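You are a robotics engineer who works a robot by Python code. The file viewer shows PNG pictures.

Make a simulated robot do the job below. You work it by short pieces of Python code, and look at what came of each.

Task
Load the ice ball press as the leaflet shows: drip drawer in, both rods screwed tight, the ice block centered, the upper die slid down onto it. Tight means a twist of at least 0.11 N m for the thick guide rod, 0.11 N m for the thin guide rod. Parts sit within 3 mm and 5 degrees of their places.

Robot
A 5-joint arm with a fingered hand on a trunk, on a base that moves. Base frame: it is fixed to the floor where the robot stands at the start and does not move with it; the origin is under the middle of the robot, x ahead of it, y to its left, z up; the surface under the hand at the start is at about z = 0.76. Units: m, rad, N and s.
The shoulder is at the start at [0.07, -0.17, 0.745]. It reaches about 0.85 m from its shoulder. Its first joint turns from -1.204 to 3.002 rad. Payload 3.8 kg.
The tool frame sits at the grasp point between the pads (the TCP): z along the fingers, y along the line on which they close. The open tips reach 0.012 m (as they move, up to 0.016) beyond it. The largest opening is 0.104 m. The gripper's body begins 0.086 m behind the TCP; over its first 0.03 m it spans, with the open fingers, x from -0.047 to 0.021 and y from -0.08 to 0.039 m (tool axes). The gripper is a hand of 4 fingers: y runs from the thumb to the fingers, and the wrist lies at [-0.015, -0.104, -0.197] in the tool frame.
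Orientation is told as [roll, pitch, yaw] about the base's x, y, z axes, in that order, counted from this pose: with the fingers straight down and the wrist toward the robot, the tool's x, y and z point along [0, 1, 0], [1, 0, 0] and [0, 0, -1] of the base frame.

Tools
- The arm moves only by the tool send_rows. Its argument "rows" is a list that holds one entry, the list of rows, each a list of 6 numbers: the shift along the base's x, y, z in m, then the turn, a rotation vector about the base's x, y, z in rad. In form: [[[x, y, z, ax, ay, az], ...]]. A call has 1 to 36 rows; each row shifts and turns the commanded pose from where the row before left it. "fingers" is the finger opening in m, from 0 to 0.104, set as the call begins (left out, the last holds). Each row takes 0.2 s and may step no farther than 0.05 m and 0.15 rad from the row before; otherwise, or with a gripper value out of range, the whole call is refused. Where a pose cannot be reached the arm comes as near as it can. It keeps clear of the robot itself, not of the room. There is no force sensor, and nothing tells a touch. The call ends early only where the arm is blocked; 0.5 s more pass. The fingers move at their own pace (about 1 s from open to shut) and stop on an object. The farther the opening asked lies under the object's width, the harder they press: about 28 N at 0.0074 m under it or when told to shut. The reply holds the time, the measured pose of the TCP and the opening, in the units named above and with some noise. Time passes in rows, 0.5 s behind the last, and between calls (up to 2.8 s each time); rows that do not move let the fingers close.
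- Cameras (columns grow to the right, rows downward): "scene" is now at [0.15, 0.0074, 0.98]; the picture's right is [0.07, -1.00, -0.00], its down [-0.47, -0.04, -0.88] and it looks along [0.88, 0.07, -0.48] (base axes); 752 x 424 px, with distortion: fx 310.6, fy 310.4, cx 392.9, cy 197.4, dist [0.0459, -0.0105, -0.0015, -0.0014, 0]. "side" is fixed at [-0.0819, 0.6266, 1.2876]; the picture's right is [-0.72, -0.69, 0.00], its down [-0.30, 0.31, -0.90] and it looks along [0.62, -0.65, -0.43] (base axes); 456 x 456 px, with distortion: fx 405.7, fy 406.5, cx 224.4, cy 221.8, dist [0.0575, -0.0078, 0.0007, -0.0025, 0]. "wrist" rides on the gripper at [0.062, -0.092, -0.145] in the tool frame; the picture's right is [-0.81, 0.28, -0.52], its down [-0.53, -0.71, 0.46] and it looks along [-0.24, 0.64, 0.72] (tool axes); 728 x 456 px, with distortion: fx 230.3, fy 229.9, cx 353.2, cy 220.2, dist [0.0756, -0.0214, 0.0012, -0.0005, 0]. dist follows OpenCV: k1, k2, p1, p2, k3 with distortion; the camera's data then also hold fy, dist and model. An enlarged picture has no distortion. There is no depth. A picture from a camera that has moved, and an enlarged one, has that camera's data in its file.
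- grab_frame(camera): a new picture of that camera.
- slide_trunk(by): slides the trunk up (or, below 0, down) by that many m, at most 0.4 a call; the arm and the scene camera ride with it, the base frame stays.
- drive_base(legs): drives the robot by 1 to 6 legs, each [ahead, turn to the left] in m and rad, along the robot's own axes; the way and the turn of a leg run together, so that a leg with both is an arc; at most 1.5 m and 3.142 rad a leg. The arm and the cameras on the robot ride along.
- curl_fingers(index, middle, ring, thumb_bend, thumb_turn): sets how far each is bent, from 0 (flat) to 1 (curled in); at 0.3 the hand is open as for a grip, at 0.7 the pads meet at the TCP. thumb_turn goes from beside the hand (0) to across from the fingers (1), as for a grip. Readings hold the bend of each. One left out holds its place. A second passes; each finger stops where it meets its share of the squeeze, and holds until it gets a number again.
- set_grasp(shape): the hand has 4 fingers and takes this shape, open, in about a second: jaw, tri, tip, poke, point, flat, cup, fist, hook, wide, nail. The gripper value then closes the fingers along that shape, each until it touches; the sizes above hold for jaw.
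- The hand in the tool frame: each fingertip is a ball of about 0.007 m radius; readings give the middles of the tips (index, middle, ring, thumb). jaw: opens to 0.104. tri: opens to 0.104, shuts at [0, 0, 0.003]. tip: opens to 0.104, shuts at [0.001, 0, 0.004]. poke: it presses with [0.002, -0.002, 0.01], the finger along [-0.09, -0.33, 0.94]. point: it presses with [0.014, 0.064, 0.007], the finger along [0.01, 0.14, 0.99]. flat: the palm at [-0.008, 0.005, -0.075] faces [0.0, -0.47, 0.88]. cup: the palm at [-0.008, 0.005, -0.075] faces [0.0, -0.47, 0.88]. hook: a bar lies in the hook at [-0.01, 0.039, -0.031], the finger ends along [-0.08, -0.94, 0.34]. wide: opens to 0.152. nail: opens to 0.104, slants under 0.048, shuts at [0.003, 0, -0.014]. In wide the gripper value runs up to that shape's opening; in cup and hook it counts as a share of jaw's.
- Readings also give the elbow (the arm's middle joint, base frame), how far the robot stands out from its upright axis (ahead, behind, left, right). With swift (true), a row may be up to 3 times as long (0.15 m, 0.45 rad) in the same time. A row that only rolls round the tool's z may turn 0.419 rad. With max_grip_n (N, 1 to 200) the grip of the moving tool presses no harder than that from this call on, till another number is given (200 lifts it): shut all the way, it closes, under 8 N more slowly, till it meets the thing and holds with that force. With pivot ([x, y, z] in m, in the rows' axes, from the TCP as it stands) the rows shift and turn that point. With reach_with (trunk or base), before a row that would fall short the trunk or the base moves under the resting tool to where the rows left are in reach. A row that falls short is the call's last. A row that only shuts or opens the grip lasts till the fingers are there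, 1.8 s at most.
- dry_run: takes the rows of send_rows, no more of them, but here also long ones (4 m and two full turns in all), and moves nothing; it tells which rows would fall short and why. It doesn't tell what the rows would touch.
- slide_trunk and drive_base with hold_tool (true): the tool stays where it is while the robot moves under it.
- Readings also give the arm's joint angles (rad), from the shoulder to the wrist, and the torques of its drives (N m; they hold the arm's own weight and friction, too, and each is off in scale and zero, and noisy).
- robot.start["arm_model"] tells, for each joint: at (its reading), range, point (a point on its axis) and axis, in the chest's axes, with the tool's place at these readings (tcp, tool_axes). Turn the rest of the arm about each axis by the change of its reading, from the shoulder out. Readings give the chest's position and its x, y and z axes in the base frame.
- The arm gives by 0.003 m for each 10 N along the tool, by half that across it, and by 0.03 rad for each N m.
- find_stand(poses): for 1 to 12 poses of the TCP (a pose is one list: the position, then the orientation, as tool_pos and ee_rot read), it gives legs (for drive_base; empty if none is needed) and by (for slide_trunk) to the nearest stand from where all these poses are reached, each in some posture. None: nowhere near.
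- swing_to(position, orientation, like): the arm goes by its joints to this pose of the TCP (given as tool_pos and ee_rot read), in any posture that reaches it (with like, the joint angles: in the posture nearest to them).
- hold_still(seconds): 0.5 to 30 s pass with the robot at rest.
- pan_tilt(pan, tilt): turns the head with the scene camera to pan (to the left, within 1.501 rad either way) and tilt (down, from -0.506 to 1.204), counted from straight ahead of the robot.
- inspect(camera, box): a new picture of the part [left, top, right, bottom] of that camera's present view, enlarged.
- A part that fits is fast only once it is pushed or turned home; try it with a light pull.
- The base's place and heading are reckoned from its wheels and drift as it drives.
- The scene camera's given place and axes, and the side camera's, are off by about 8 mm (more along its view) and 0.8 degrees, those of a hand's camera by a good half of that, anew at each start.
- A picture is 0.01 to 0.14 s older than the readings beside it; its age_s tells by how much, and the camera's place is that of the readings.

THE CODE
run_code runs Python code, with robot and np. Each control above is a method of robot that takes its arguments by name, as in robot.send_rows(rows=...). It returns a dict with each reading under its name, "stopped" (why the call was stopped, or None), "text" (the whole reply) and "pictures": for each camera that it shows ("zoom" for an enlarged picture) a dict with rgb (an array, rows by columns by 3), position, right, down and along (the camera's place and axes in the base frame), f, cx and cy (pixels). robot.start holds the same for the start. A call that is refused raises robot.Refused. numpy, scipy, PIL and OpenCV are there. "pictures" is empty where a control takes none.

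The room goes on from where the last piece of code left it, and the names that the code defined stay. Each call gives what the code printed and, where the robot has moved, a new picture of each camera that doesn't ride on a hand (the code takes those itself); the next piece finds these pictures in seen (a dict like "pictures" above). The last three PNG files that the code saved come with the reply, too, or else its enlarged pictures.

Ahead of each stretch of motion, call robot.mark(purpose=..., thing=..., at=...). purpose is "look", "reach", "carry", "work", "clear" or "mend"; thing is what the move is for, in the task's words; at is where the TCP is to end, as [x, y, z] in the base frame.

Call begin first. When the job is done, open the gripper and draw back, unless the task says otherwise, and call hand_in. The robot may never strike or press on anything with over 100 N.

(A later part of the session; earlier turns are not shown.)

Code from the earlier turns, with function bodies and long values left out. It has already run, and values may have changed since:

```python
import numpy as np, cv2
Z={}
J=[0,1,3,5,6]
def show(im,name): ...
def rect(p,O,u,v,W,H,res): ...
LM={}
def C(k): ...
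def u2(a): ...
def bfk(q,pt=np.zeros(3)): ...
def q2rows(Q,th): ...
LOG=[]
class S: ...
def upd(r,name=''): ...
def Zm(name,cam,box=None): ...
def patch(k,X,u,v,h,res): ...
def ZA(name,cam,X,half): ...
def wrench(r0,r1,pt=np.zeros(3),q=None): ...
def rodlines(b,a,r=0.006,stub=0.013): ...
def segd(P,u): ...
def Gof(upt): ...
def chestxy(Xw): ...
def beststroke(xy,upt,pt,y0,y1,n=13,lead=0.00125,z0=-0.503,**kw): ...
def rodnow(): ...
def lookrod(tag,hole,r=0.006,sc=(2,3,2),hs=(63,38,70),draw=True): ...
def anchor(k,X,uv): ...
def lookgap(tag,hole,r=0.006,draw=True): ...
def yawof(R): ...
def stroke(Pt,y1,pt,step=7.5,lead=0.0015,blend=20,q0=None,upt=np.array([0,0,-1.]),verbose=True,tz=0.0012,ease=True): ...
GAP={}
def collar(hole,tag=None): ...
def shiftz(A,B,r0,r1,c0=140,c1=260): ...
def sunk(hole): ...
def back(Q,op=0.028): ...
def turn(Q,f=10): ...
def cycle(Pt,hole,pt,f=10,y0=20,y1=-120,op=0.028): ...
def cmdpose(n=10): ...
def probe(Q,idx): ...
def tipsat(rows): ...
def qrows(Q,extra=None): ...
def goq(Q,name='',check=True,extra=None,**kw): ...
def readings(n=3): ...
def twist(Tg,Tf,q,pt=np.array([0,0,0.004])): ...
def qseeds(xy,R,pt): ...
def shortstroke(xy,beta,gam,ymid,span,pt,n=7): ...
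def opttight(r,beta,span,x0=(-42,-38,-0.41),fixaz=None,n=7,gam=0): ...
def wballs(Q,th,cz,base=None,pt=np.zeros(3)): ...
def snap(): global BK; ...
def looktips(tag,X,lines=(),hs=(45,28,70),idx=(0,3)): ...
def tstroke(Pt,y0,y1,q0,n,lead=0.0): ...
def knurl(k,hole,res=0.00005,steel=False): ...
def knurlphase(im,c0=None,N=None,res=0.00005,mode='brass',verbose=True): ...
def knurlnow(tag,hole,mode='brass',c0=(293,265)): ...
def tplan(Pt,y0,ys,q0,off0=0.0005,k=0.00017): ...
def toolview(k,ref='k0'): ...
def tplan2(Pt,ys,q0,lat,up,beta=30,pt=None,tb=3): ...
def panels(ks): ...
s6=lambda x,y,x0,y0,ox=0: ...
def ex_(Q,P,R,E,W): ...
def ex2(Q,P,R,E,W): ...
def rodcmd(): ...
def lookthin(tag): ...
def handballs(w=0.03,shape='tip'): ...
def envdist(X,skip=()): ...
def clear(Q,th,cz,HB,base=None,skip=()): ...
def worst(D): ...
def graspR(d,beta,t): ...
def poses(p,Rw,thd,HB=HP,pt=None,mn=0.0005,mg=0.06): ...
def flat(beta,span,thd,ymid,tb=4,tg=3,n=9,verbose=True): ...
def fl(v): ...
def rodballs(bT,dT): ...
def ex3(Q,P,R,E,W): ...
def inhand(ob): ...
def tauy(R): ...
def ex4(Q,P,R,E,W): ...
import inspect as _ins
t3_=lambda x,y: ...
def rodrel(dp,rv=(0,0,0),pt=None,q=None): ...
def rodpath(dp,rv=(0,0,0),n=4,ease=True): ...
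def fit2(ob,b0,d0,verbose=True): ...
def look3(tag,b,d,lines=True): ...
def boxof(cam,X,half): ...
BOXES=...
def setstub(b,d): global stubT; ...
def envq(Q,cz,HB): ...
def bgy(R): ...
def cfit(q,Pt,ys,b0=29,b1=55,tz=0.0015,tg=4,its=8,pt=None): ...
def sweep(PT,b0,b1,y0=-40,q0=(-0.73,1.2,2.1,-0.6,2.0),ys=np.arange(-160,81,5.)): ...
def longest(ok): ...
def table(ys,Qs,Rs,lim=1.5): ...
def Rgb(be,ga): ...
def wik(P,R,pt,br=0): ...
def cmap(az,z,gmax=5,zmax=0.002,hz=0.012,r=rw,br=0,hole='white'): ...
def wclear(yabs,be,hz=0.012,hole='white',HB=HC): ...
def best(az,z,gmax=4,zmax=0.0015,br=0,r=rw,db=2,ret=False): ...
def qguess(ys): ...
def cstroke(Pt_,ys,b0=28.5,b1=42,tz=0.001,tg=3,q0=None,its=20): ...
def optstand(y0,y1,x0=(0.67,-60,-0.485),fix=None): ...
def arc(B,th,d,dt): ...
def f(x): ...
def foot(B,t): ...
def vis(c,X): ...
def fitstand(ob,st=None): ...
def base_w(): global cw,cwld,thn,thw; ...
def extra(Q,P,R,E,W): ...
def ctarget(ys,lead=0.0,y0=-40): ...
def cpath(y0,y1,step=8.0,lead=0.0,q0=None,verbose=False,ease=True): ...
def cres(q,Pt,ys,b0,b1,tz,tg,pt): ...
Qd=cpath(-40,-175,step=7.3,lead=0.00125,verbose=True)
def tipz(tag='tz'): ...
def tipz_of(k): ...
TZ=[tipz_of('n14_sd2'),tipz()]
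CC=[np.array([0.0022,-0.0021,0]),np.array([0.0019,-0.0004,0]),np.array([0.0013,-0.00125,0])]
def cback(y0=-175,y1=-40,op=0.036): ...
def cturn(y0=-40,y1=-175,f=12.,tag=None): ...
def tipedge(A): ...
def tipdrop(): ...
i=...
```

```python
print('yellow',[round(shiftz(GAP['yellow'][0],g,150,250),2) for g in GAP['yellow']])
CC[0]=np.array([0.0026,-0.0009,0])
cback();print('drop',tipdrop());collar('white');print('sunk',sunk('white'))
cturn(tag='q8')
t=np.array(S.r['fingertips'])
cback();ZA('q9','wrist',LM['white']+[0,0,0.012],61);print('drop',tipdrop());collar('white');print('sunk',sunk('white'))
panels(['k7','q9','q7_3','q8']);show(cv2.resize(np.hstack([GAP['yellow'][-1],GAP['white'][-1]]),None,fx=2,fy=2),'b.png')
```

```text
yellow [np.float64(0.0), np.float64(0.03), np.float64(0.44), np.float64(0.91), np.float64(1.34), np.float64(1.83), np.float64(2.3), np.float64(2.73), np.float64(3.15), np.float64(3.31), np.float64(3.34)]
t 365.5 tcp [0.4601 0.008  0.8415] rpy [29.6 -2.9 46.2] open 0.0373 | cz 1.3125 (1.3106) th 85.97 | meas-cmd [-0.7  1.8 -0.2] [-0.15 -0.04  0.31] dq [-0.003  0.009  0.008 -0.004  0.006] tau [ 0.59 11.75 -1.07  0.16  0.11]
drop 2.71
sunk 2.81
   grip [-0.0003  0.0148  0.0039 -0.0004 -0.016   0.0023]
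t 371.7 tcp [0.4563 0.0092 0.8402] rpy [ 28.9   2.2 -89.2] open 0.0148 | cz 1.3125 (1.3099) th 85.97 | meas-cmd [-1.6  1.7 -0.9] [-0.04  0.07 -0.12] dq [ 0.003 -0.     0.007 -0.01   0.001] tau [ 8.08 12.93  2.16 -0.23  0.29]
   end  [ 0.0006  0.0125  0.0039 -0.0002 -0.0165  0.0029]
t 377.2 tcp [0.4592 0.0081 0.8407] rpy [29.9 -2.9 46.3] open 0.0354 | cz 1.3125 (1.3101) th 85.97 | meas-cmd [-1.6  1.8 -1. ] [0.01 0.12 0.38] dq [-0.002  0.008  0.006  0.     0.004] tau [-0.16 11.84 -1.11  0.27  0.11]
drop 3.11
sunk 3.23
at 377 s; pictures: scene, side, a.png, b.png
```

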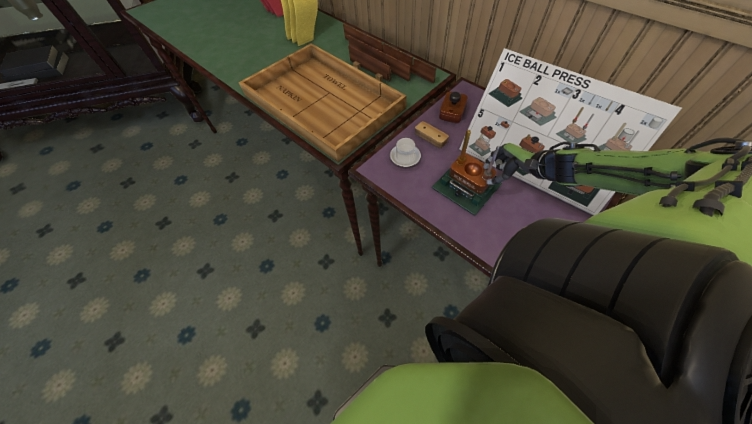

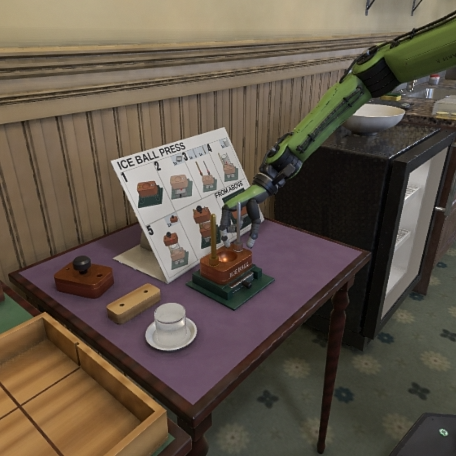

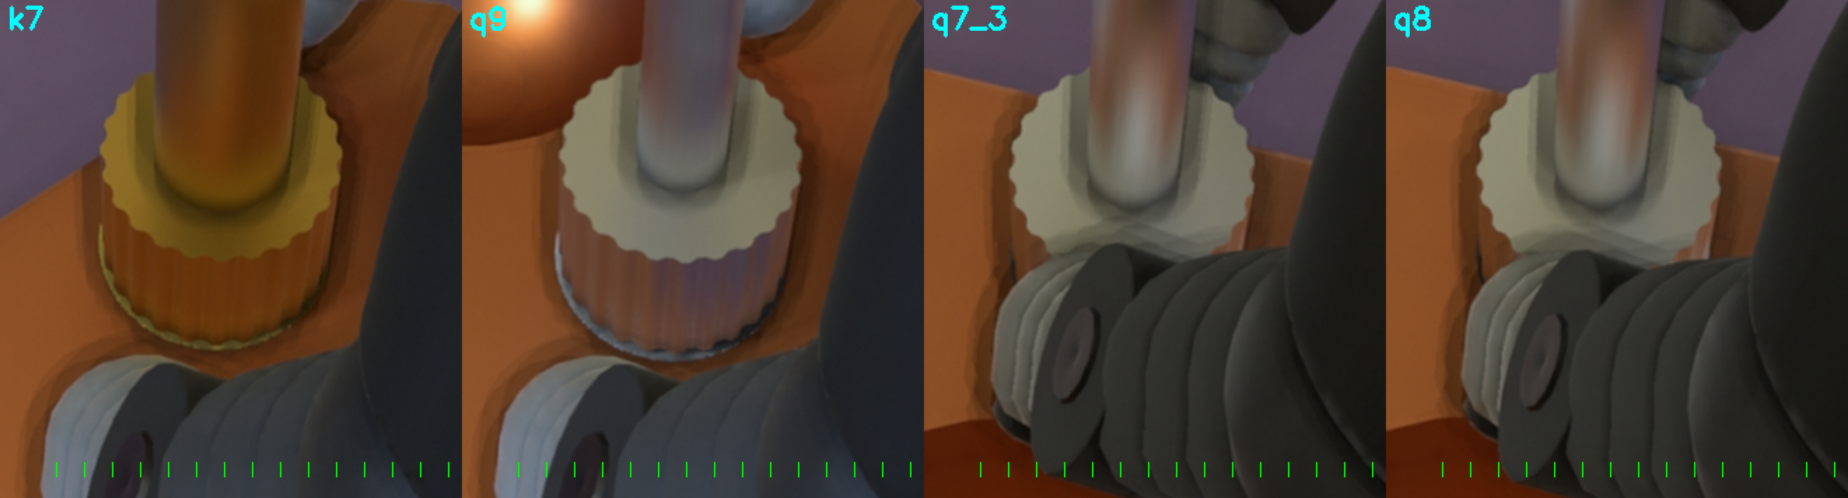

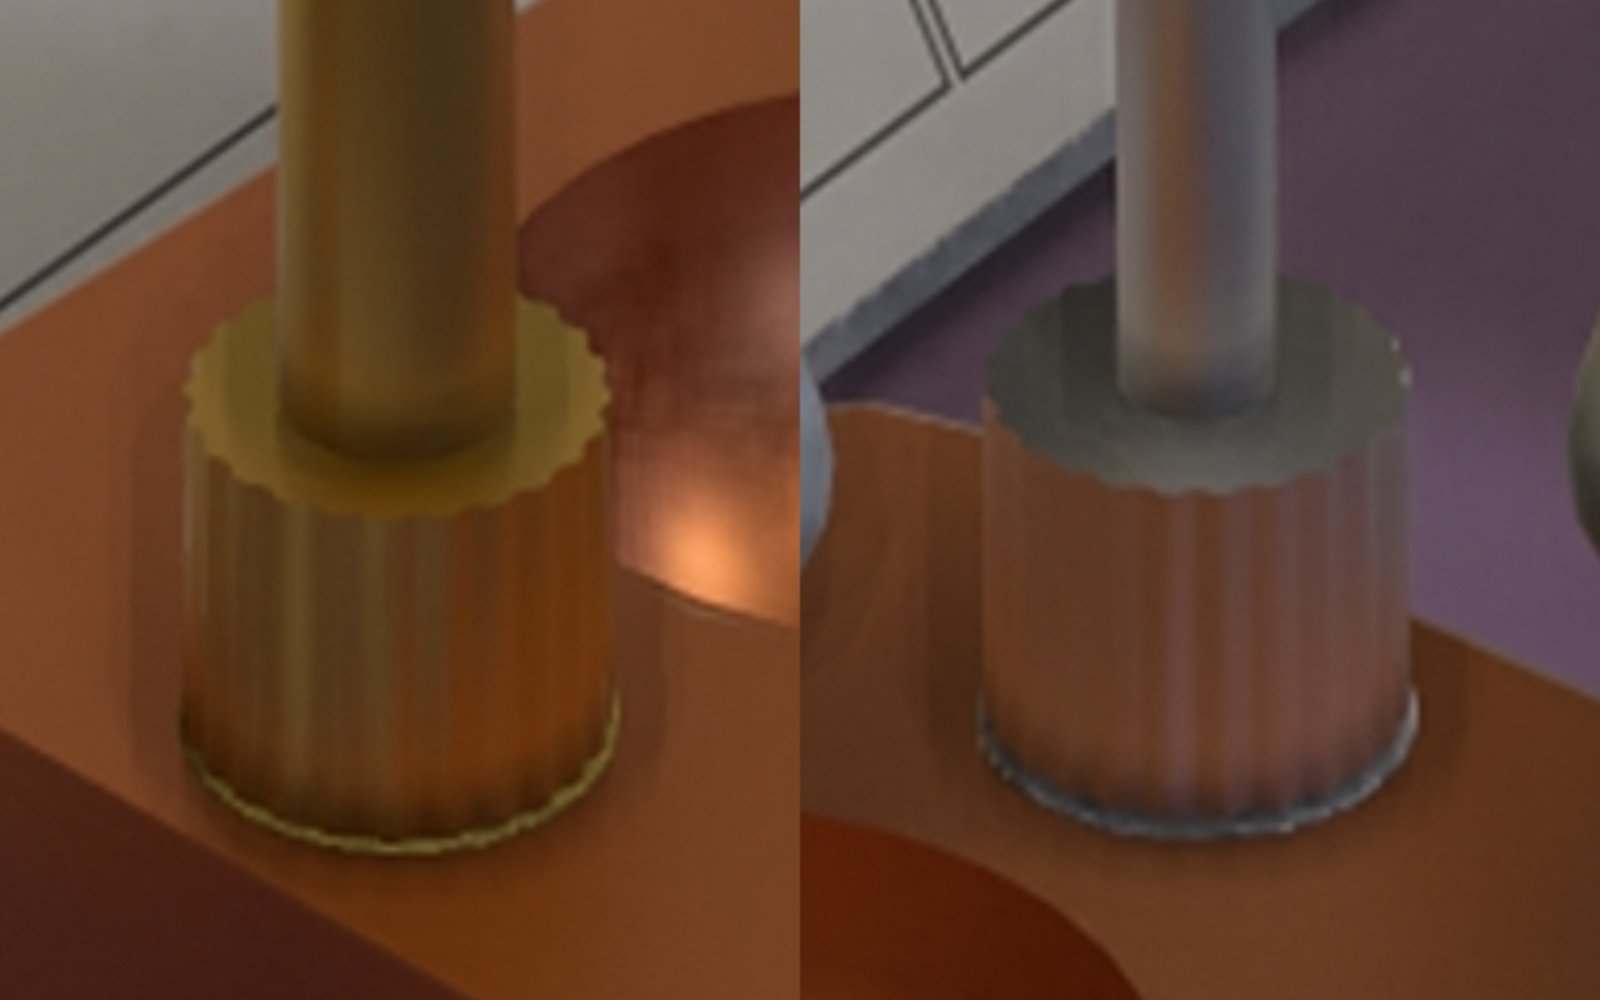

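```python
def sphase(k,hz=0.0163,c0=(300,300),verbose=False,ret=False):
    im,uv=patch(k,LM['white']+[0,0,hz],np.array([0,-1.,0]),np.array([1.,0,0]),300,0.00005)
    f=im.astype(np.float32)+1;g=np.clip(f[...,1]/f[...,0],0,1.0)
    m=((g>0.88)&(f[...,1]>70)&(f[...,2]<f[...,1]*0.93)).astype(np.uint8)
    cs=max(cv2.findContours(m,cv2.RETR_EXTERNAL,cv2.CHAIN_APPROX_NONE)[0],key=len)[:,0].astype(float)
    best=(0,None);rng=np.random.default_rng(0)
    for cx in range(240,361,4):
        for cy in range(240,361,4):
            n=(np.abs(np.hypot(cs[:,0]-cx,cs[:,1]-cy)-207)<7).sum()
            if n>best[0]:best=(n,(cx,cy))
    fake=np.stack([np.full_like(g,100),np.full_like(g,100),g*100],-1)
    ph=knurlphase(fake,best[1],N=24,mode='steel',verbose=verbose)
    return (ph%15,im) if ret else ph%15
print([round(sphase(k,verbose=True),1) for k in('q9','q8')])
Qd=cpath(-40,-175,step=7.6,lead=0.00125,ease=False);print(len(Qd))
upd(robot.send_rows(rows=[[[0.]*6]],fingers=0.0,max_grip_n=12.),'grip');print('   grip',np.array(S.r['fingertips'])[[0,3]].ravel())
ZA('r0','wrist',LM['white']+[0,0,0.012],61);print(sphase('r0',verbose=True))
i=0;ks=['r0']
for n in (6,3,3,3,3):
    goq(Qd[i:i+n+1],'stroke');i+=n;t=np.array(S.r['fingertips']);k='r%d'%i;ks.append(k);ZA(k,'wrist',LM['white']+[0,0,0.012],61)
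    print(i,'turned',7.5*i,t[[0,3]].ravel(),'diff %.1f'%((t[0,0]-t[3,0])*1e3),'phase %.1f'%sphase(k))
    if t[0,0]-t[3,0]>0.0022:break
panels([ks[0]]+ks[1:][-3:])
```

```text
centre [285.8 264.8] r 10.55 mm used 293 N 24 amp 4.2 phase cw 11.5 of 15.0
centre [311.4 252.6] r 10.45 mm used 204 N 24 amp 4.4 phase cw 10.5 of 15.0
[np.float64(11.5), np.float64(10.5)]
19
   grip [-0.0005  0.0156  0.0031  0.0002 -0.0135  0.0015]
centre [280.1 250.9] r 10.56 mm used 220 N 24 amp 4.2 phase cw 11.5 of 15.0
11.486318666726955
t 380.8 tcp [0.4591 0.0081 0.8419] rpy [30.1  0.2  1.3] open 0.0177 | cz 1.3125 (1.3120) th 85.97 | meas-cmd [-0.2  2.1  0.5] [ 0.03 -0.    0.35] dq [-0.005  0.009  0.008 -0.002  0.007] tau [ 1.11 11.72 -0.38 -0.48  0.18]
6 turned 45.0 [ 0.0003  0.0153  0.0032 -0.0003 -0.0161  0.0021] diff 0.6 phase 14.3
t 381.8 tcp [0.4569 0.0076 0.8409] rpy [ 32.7  -0.3 -21.1] open 0.0179 | cz 1.3125 (1.3121) th 85.97 | meas-cmd [-1.4  1.5 -0.3] [0.06 0.09 0.39] dq [ 0.003  0.001  0.004 -0.003 -0.004] tau [ 0.48 12.08  1.25 -0.22  0.16]
9 turned 67.5 [ 0.0003  0.0153  0.0032  0.0001 -0.0138  0.0022] diff 0.2 phase 6.0
t 382.8 tcp [0.4571 0.0094 0.8414] rpy [ 30.3  -0.1 -44. ] open 0.0184 | cz 1.3125 (1.3109) th 85.97 | meas-cmd [-0.8  2.9  0.2] [-0.3   0.16  0.03] dq [ 0.007 -0.002  0.006 -0.012 -0.008] tau [ 3.22 11.87  1.86 -0.1   0.09]
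12 turned 90.0 [ 0.0003  0.0153  0.0032 -0.0001 -0.0145  0.003 ] diff 0.4 phase 13.1
t 383.7 tcp [0.4568 0.0096 0.8415] rpy [ 29.6   1.8 -66.5] open 0.0184 | cz 1.3125 (1.3109) th 85.97 | meas-cmd [-1.   2.6  0.3] [ 0.26 -0.2   0.05] dq [-0.001  0.     0.013 -0.006  0.005] tau [ 4.97 11.8   1.6  -0.66  0.2 ]
15 turned 112.5 [ 0.0003  0.0153  0.0032 -0.0001 -0.0145  0.003 ] diff 0.4 phase 5.6
t 384.6 tcp [0.4558 0.0112 0.8402] rpy [ 28.9   2.1 -88.8] open 0.018 | cz 1.3125 (1.3101) th 85.97 | meas-cmd [-2.   3.7 -0.9] [-0.15  0.12  0.28] dq [-0.001 -0.     0.012 -0.01  -0.004] tau [ 6.98 11.76  1.9  -0.71  0.23]
18 turned 135.0 [ 0.001   0.0143  0.0029 -0.0001 -0.0145  0.003 ] diff 1.1 phase 12.2
at 385 s; pictures: scene, side, a.png
```

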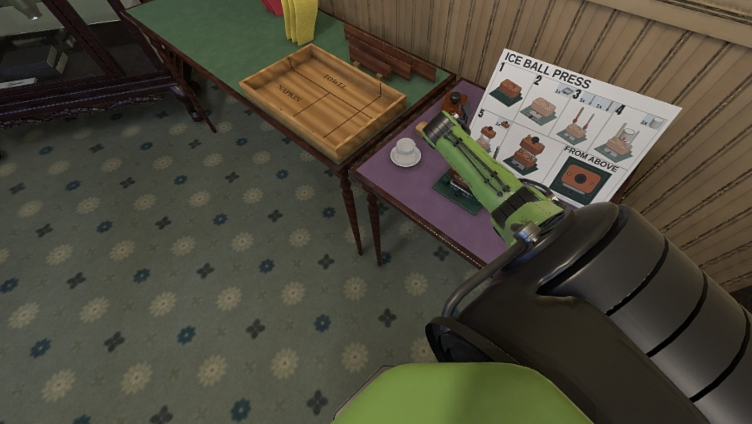

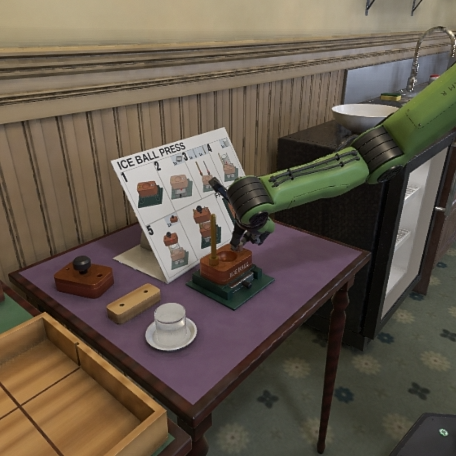

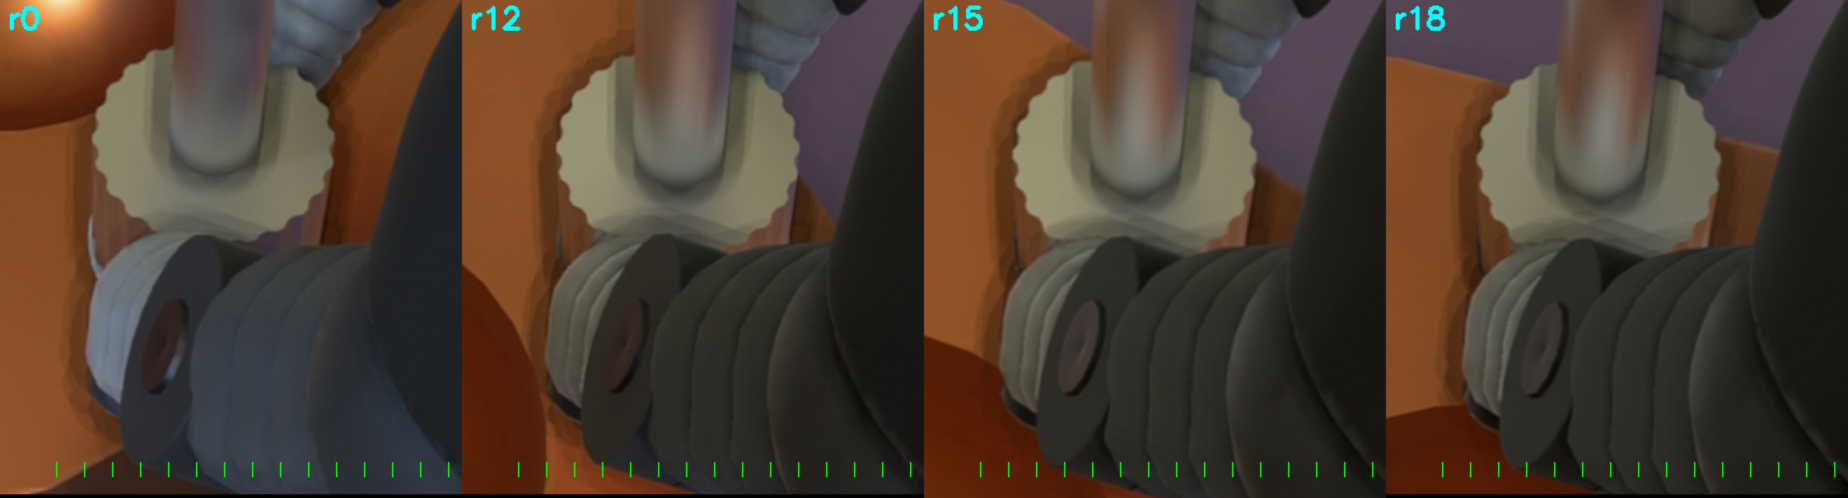

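```python
cback();ZA('s0','wrist',LM['white']+[0,0,0.012],61);print('drop',tipdrop(),'phase',sphase('s0'));collar('white');print('sunk',sunk('white'))
Qd=cpath(-40,-175,step=7.6,lead=0.00125,ease=False)
upd(robot.send_rows(rows=[[[0.]*6]],fingers=0.0,max_grip_n=12.),'grip');print('   grip',np.array(S.r['fingertips'])[[0,3]].ravel())
ZA('s1','wrist',LM['white']+[0,0,0.012],61);print(sphase('s1'))
i=0;ks=['s1']
for n in (3,3,3,3,3,3):
    goq(Qd[i:i+n+1],'stroke');i+=n;t=np.array(S.r['fingertips']);k='s%d'%i;ks.append(k);ZA(k,'wrist',LM['white']+[0,0,0.012],61)
    print(i,'turned',7.5*i,t[[0,3]].ravel(),'diff %.1f'%((t[0,0]-t[3,0])*1e3),'phase %.1f'%sphase(k))
    if t[0,0]-t[3,0]>0.0022:break
panels([ks[0]]+ks[1:][-3:])
```

```text
t 390.3 tcp [0.46   0.0078 0.8417] rpy [29.7 -2.7 46.5] open 0.0355 | cz 1.3125 (1.3100) th 85.97 | meas-cmd [-0.8  1.4  0. ] [-0.2   0.16  0.55] dq [-0.005  0.011  0.008  0.     0.006] tau [-0.21 12.25 -1.16  0.32  0.11]
drop 3.52 phase 12.293509533926484
sunk 3.67
   grip [ 0.0004  0.0152  0.0049 -0.0003 -0.0143  0.0026]
12.293846824879852
t 392.9 tcp [0.4591 0.008  0.8413] rpy [29.1  4.2 23.8] open 0.0137 | cz 1.3125 (1.3125) th 85.97 | meas-cmd [-1.2  1.6 -0.1] [0.38 0.2  0.27] dq [ 0.004 -0.001  0.     0.006 -0.002] tau [ 0.09 11.15 -0.82  0.21  0.11]
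3 turned 22.5 [ 0.0022  0.0147  0.0042 -0.0012 -0.0159  0.0027] diff 3.4 phase 7.6
at 393 s; pictures: scene, side, a.png
```

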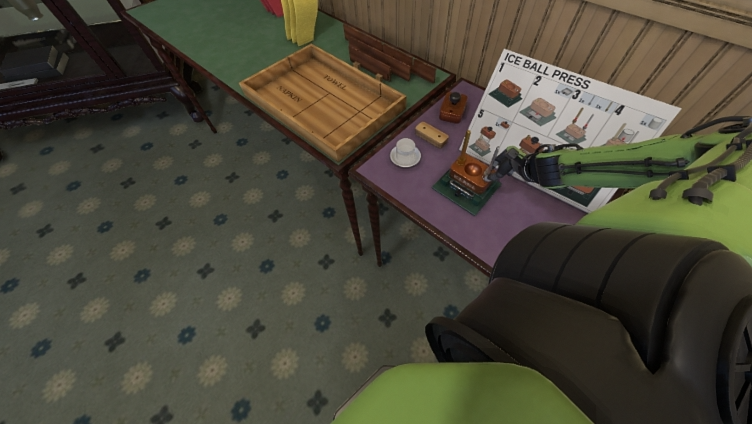

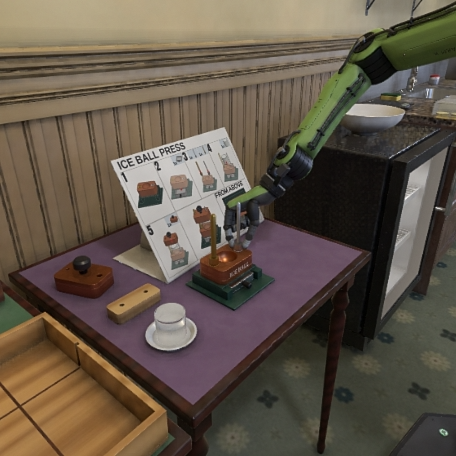

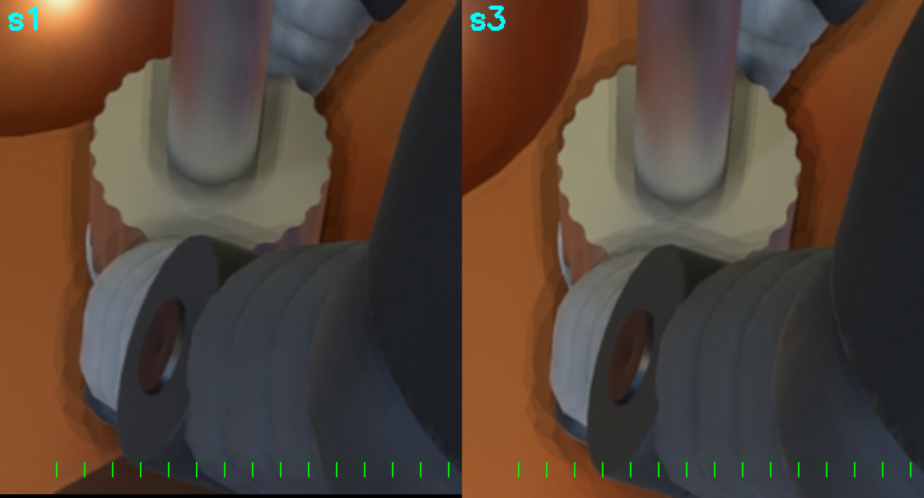

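```python
def seg(n,tagp='s'):
    global i
    goq(Qd[i:i+n+1],'stroke');i+=n;t=np.array(S.r['fingertips']);k=tagp+'%d'%i;ks.append(k);ZA(k,'wrist',LM['white']+[0,0,0.012],61)
    print(i,'turned',7.5*i,t[[0,3]].ravel(),'diff %.1f'%((t[0,0]-t[3,0])*1e3),'phase %.1f'%sphase(k,0.016));return t[0,0]-t[3,0]
seg(2);panels(ks[-4:])
```

```text
t 393.7 tcp [0.4582 0.0082 0.8411] rpy [29.   1.3  8.6] open 0.0145 | cz 1.3125 (1.3108) th 85.97 | meas-cmd [-1.3  2.  -0.4] [ 0.01 -0.14  0.14] dq [-0.001  0.007  0.007 -0.006  0.004] tau [ 0.54  9.9   0.12 -0.1   0.01]
5 turned 37.5 [-0.0003  0.0149  0.0042 -0.0001 -0.0147  0.0035] diff -0.2 phase 8.1
at 394 s; pictures: scene, side, a.png
```

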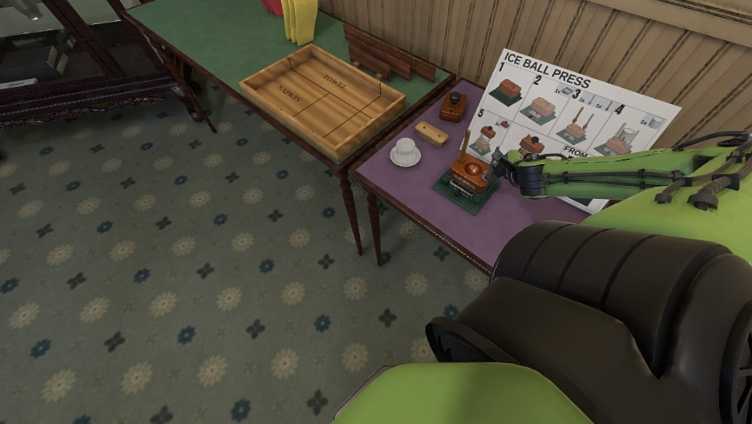

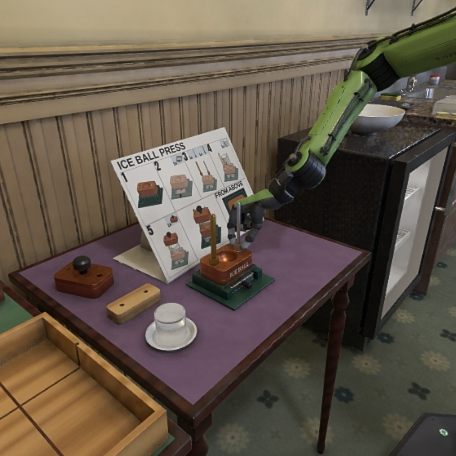

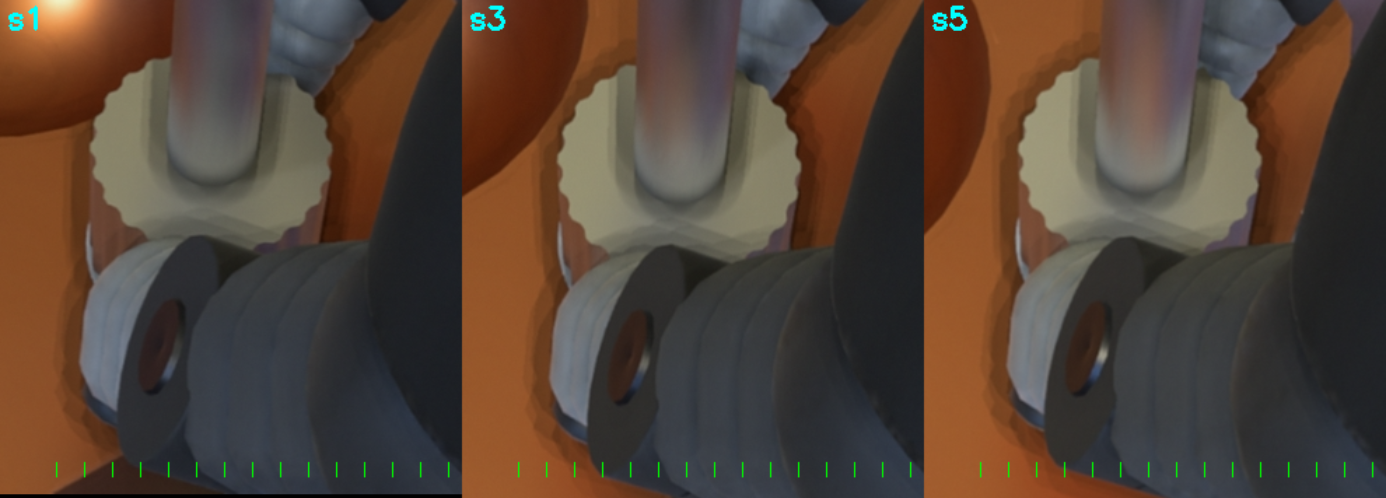

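```python
for n in (3,2,2,2,2,2):
    if seg(n)>0.0022:break
panels(ks[-4:])
```

```text
t 394.7 tcp [0.4573 0.0082 0.8408] rpy [ 32.4  -0.5 -13.8] open 0.0144 | cz 1.3125 (1.3108) th 85.97 | meas-cmd [-1.2  2.  -0.5] [ 0.02 -0.11  0.28] dq [ 0.001  0.002  0.007 -0.006 -0.005] tau [ 0.85 10.94  1.1   0.03  0.01]
8 turned 60.0 [-0.0003  0.0149  0.0042 -0.0001 -0.0147  0.0035] diff -0.2 phase 14.9
t 395.6 tcp [0.4568 0.0086 0.8411] rpy [ 32.4  -0.3 -28.8] open 0.0141 | cz 1.3125 (1.3108) th 85.97 | meas-cmd [-1.2  2.3 -0.1] [0.14 0.09 0.21] dq [-0.001  0.003  0.008 -0.003 -0.001] tau [ 0.24 10.2   1.69 -0.29  0.02]
10 turned 75.0 [-0.0003  0.0149  0.0042 -0.0014 -0.0148  0.0031] diff 1.1 phase 7.9
t 397.3 tcp [0.4555 0.0074 0.8415] rpy [ 30.6  -0.1 -43.5] open 0.0133 | cz 1.3125 (1.3090) th 85.97 | meas-cmd [-2.3  0.8  0.3] [-0.01 -0.04  0.54] dq [-0.001  0.003  0.01  -0.001 -0.005] tau [ 3.09 12.69  1.34 -0.5   0.24]
12 turned 90.0 [-0.0003  0.0149  0.0042 -0.0014 -0.0148  0.0031] diff 1.1 phase 0.4
t 398.2 tcp [0.4553 0.0073 0.8427] rpy [ 29.8   1.1 -58.6] open 0.0133 | cz 1.3125 (1.3104) th 85.97 | meas-cmd [-2.3  0.4  1.5] [ 0.2  -0.2   0.46] dq [-0.006  0.002  0.016 -0.005 -0.003] tau [ 5.76 13.4   1.55  0.01  0.3 ]
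14 turned 105.0 [-0.0001  0.014   0.0041 -0.0018 -0.0147  0.0027] diff 1.7 phase 0.2
t 399.0 tcp [0.4532 0.0089 0.8407] rpy [ 28.9   1.8 -73.7] open 0.0133 | cz 1.3125 (1.3099) th 85.97 | meas-cmd [-4.4  1.7 -0.5] [-0.25  0.19  0.35] dq [-0.003  0.001  0.014 -0.012 -0.009] tau [ 6.91 14.76  1.65  0.29  0.43]
16 turned 120.0 [-0.0001  0.014   0.0041 -0.0018 -0.0147  0.0027] diff 1.7 phase 2.9
t 399.7 tcp [0.4547 0.0095 0.842 ] rpy [ 28.8   2.1 -88.7] open 0.0132 | cz 1.3125 (1.3104) th 85.97 | meas-cmd [-3.   2.   0.9] [-0.21  0.18  0.34] dq [-0.004 -0.002  0.019 -0.015 -0.008] tau [ 7.14 14.44  1.27  0.06  0.39]
18 turned 135.0 [-0.0001  0.014   0.0041 -0.0018 -0.0147  0.0027] diff 1.7 phase 2.8
at 400 s; pictures: scene, side, a.png
```

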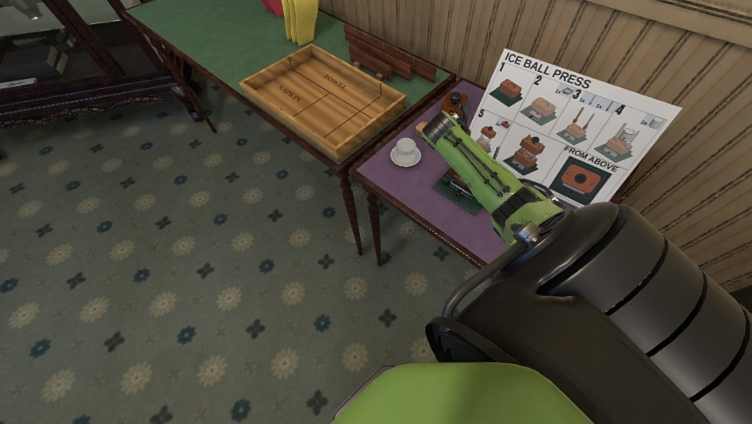

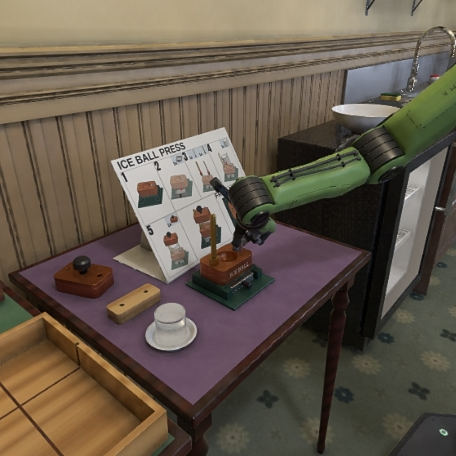

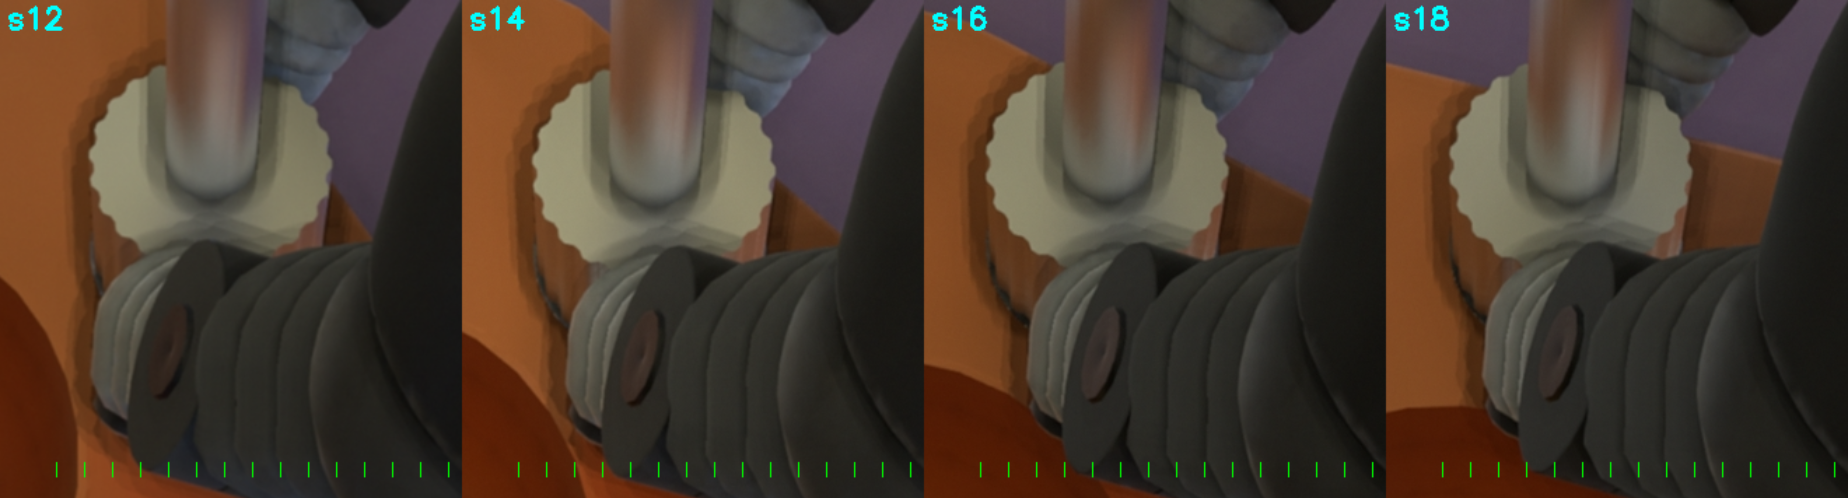

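```python
cback(-175,-85);ZA('t0','wrist',LM['white']+[0,0,0.012],61);print('drop',tipdrop(),'phase',sphase('t0',0.016));collar('white');print('sunk',sunk('white'))
panels(['k7','t0']);show(cv2.resize(np.hstack([TZ[0]]+TZ[-3:]),None,fx=1.8,fy=1.8),'b.png')
show(cv2.resize(np.hstack([GAP['yellow'][-1],GAP['white'][-2],GAP['white'][-1]]),None,fx=1.5,fy=1.5),'c.png')
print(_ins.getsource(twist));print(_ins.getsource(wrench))
for n,r in LOG:
    if 199<r['clock']<227:print(n,r['clock'],np.array(r['fingertips'])[[0,3]].ravel(),np.degrees(r['ee_rot']).round(1),np.array(r['joint torques'])[J])
```

```text
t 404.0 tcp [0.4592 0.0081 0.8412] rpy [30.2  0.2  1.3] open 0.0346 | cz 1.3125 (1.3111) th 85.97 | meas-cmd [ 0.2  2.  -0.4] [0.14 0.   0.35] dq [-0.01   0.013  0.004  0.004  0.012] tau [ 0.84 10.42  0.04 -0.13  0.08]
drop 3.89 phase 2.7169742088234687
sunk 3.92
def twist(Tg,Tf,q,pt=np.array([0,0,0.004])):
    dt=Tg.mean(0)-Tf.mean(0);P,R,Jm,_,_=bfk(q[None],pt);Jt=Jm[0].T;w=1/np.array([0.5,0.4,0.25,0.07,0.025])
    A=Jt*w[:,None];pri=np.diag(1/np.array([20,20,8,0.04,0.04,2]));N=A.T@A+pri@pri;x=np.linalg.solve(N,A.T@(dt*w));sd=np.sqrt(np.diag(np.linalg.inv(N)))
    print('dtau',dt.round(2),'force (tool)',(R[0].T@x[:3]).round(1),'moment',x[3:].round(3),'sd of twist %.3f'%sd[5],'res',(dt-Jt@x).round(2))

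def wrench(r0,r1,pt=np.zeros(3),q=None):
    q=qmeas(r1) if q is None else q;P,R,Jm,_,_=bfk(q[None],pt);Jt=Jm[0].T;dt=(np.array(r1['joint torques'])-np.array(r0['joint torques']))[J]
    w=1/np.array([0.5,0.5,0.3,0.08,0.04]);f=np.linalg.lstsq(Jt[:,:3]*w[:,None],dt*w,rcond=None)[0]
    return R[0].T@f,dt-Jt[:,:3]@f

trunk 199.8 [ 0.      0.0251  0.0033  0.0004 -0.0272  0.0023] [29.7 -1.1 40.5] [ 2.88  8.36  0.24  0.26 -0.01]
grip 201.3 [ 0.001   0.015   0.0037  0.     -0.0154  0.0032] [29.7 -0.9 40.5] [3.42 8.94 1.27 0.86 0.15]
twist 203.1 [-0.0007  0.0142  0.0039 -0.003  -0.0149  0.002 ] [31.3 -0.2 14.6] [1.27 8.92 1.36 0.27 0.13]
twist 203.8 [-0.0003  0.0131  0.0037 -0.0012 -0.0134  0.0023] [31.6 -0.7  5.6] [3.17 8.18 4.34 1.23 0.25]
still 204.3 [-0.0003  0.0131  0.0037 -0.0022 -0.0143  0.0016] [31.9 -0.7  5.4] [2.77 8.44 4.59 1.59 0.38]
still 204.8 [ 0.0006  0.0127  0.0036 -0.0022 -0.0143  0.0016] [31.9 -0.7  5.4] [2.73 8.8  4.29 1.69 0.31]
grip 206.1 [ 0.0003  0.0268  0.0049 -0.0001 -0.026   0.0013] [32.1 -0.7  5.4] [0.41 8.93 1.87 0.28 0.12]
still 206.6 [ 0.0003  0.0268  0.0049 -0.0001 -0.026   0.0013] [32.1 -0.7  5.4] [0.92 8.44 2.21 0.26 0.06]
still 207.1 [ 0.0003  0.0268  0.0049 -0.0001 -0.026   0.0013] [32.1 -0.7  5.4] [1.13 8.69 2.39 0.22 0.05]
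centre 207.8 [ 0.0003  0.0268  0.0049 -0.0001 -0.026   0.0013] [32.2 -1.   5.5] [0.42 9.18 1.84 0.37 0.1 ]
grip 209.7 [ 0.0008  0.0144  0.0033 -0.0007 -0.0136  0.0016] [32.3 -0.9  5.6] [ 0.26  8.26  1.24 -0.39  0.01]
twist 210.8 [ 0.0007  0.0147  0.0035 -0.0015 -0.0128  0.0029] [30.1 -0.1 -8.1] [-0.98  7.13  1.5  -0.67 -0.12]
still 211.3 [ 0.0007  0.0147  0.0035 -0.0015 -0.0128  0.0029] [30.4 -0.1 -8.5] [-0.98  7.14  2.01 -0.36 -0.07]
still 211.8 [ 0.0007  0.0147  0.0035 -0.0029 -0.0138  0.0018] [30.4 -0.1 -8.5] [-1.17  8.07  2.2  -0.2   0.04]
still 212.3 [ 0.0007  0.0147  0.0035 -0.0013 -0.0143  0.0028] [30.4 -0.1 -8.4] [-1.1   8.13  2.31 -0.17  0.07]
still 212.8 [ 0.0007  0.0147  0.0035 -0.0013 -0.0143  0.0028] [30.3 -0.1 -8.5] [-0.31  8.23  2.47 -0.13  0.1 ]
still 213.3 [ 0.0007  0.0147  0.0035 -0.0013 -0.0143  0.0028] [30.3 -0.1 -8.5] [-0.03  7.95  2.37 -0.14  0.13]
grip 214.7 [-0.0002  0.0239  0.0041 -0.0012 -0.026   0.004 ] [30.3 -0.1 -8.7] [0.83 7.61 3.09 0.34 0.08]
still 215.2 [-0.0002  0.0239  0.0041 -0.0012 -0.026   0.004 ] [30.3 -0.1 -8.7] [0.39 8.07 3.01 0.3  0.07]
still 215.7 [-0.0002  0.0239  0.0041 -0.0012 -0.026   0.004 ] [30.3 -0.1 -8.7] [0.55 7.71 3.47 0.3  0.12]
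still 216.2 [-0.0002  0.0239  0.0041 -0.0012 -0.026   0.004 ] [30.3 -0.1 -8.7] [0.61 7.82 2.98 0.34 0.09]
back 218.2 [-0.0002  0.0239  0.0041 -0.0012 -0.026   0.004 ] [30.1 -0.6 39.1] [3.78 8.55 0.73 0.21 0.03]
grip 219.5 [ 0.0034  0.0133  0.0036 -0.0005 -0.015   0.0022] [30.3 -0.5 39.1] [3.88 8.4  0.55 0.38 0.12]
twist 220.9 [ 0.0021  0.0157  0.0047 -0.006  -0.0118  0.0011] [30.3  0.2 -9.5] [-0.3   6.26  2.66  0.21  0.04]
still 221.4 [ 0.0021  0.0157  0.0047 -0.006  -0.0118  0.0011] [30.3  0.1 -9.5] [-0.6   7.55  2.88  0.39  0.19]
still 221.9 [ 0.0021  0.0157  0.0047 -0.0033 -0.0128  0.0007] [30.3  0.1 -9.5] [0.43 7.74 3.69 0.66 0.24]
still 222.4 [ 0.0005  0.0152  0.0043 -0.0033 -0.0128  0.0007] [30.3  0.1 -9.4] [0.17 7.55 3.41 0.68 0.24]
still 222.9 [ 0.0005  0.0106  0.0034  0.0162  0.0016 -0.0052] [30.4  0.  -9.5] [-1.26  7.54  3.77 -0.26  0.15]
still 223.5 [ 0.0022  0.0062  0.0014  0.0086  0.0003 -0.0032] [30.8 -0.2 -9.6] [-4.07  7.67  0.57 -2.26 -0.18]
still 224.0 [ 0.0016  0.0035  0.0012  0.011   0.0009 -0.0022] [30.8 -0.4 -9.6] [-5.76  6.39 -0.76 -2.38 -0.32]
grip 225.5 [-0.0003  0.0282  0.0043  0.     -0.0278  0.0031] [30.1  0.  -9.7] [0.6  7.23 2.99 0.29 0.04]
at 404 s; pictures: scene, side, a.png, b.png, c.png
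```

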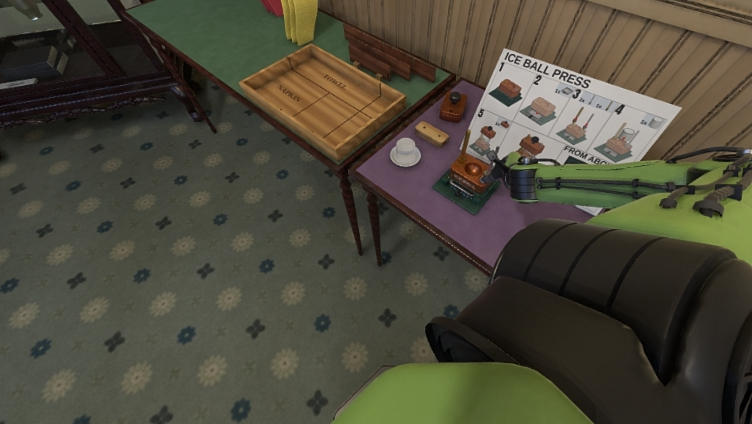

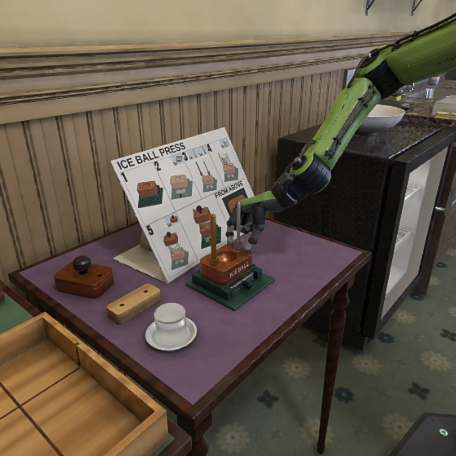

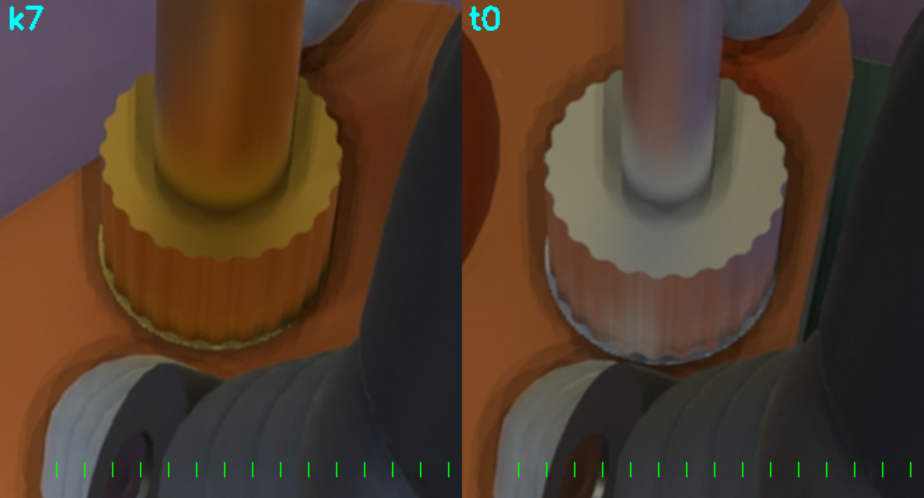

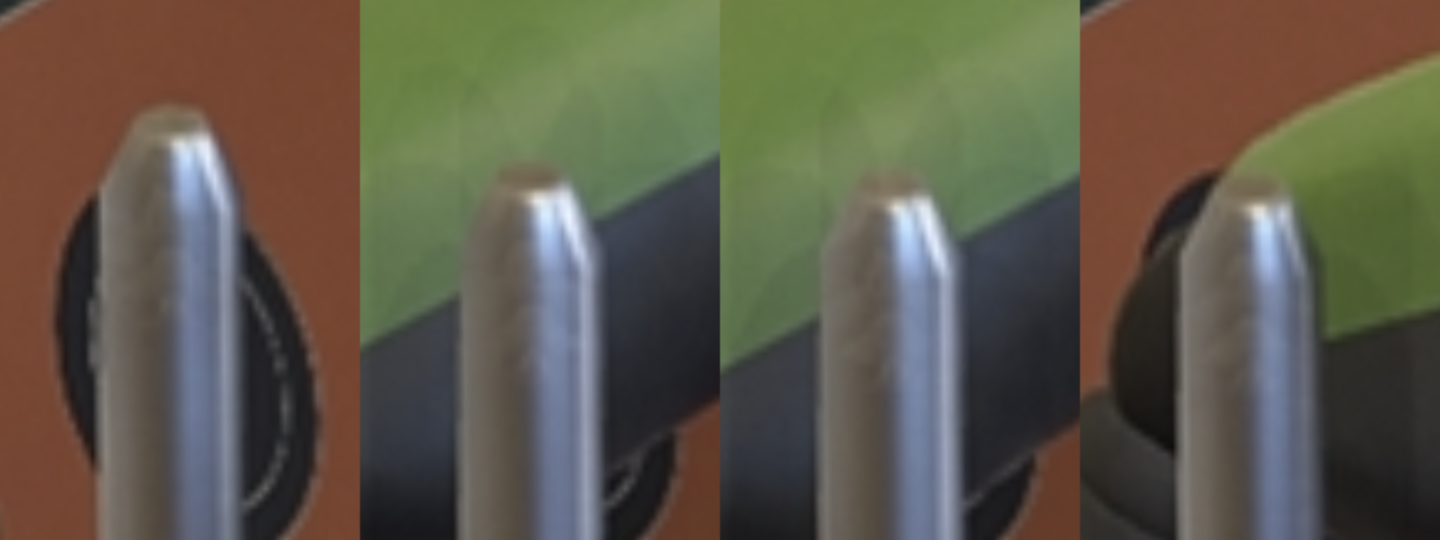

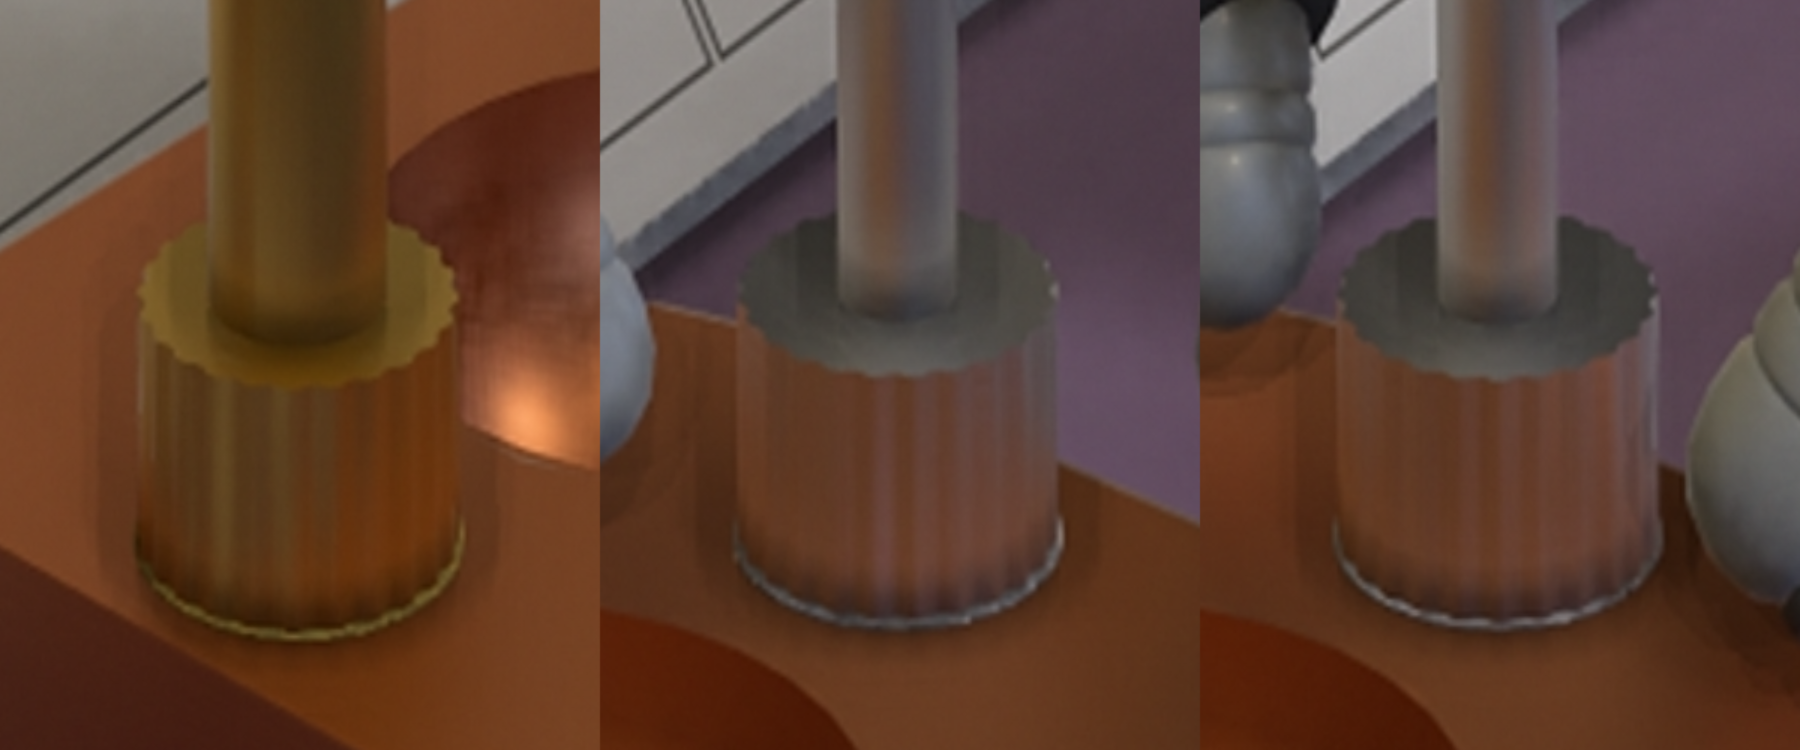

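```python
CY=[-175,-135,-85,-40];CC=[np.array([0.0026,-0.0009,0]),np.array([0.0024,-0.0003,-0.0006]),np.array([0.0010,0.0008,-0.0006]),np.array([0.0025,-0.0008,0])]
def tight(y0,dys,lat,up,q0):
    ys=y0-np.cumsum(dys);f=np.cumsum(dys)/np.sum(dys)
    P=ctarget(ys)+np.stack([u2(np.radians(y+90))*lat*min(1,1.4*a) for y,a in zip(ys,f)])+np.outer(f,[0,0,up])
    q,r=cstroke(P,ys,its=25,tz=0.0004,tg=1.5);Q=np.vstack([q0,q]);be,ga,ya=np.degrees(bgy(bfk(Q)[1]));print('be',be.round(1),'ga',ga.round(1),'err',np.abs(r[:,:3]*[.3,.3,.4]).max(0).round(2),'dq',np.abs(np.diff(Q,axis=0)).max(0).round(2));return Q
q1=cstroke(ctarget([-85]),[-85],q0=S.q[None],tz=0.0004,tg=1.5)[0][0]
Qt=tight(-85,[7,12,12,12,6],0.0015,0.0008,q1)
goq(np.array([S.q,q1]),'centre');ZA('t1','wrist',LM['white']+[0,0,0.012],61)
panels(['k7','t1','r6','r12'])
```

```text
be [30.  31.5 32.9 32.6 30.9 30. ] ga [ 0.  -0.  -0.1 -0.1 -0.   0.1] err [0. 0. 0.] dq [0.15 0.1  0.06 0.22 0.02]
t 405.3 tcp [0.4559 0.0081 0.8399] rpy [30.4  0.1  1.2] open 0.0346 | cz 1.3125 (1.3111) th 85.97 | meas-cmd [-2.   0.7 -1.1] [0.38 0.08 0.23] dq [-0.009  0.013  0.007  0.004  0.013] tau [ 0.53 10.96  0.05 -0.03  0.1 ]
at 405 s; pictures: scene, side, a.png
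```

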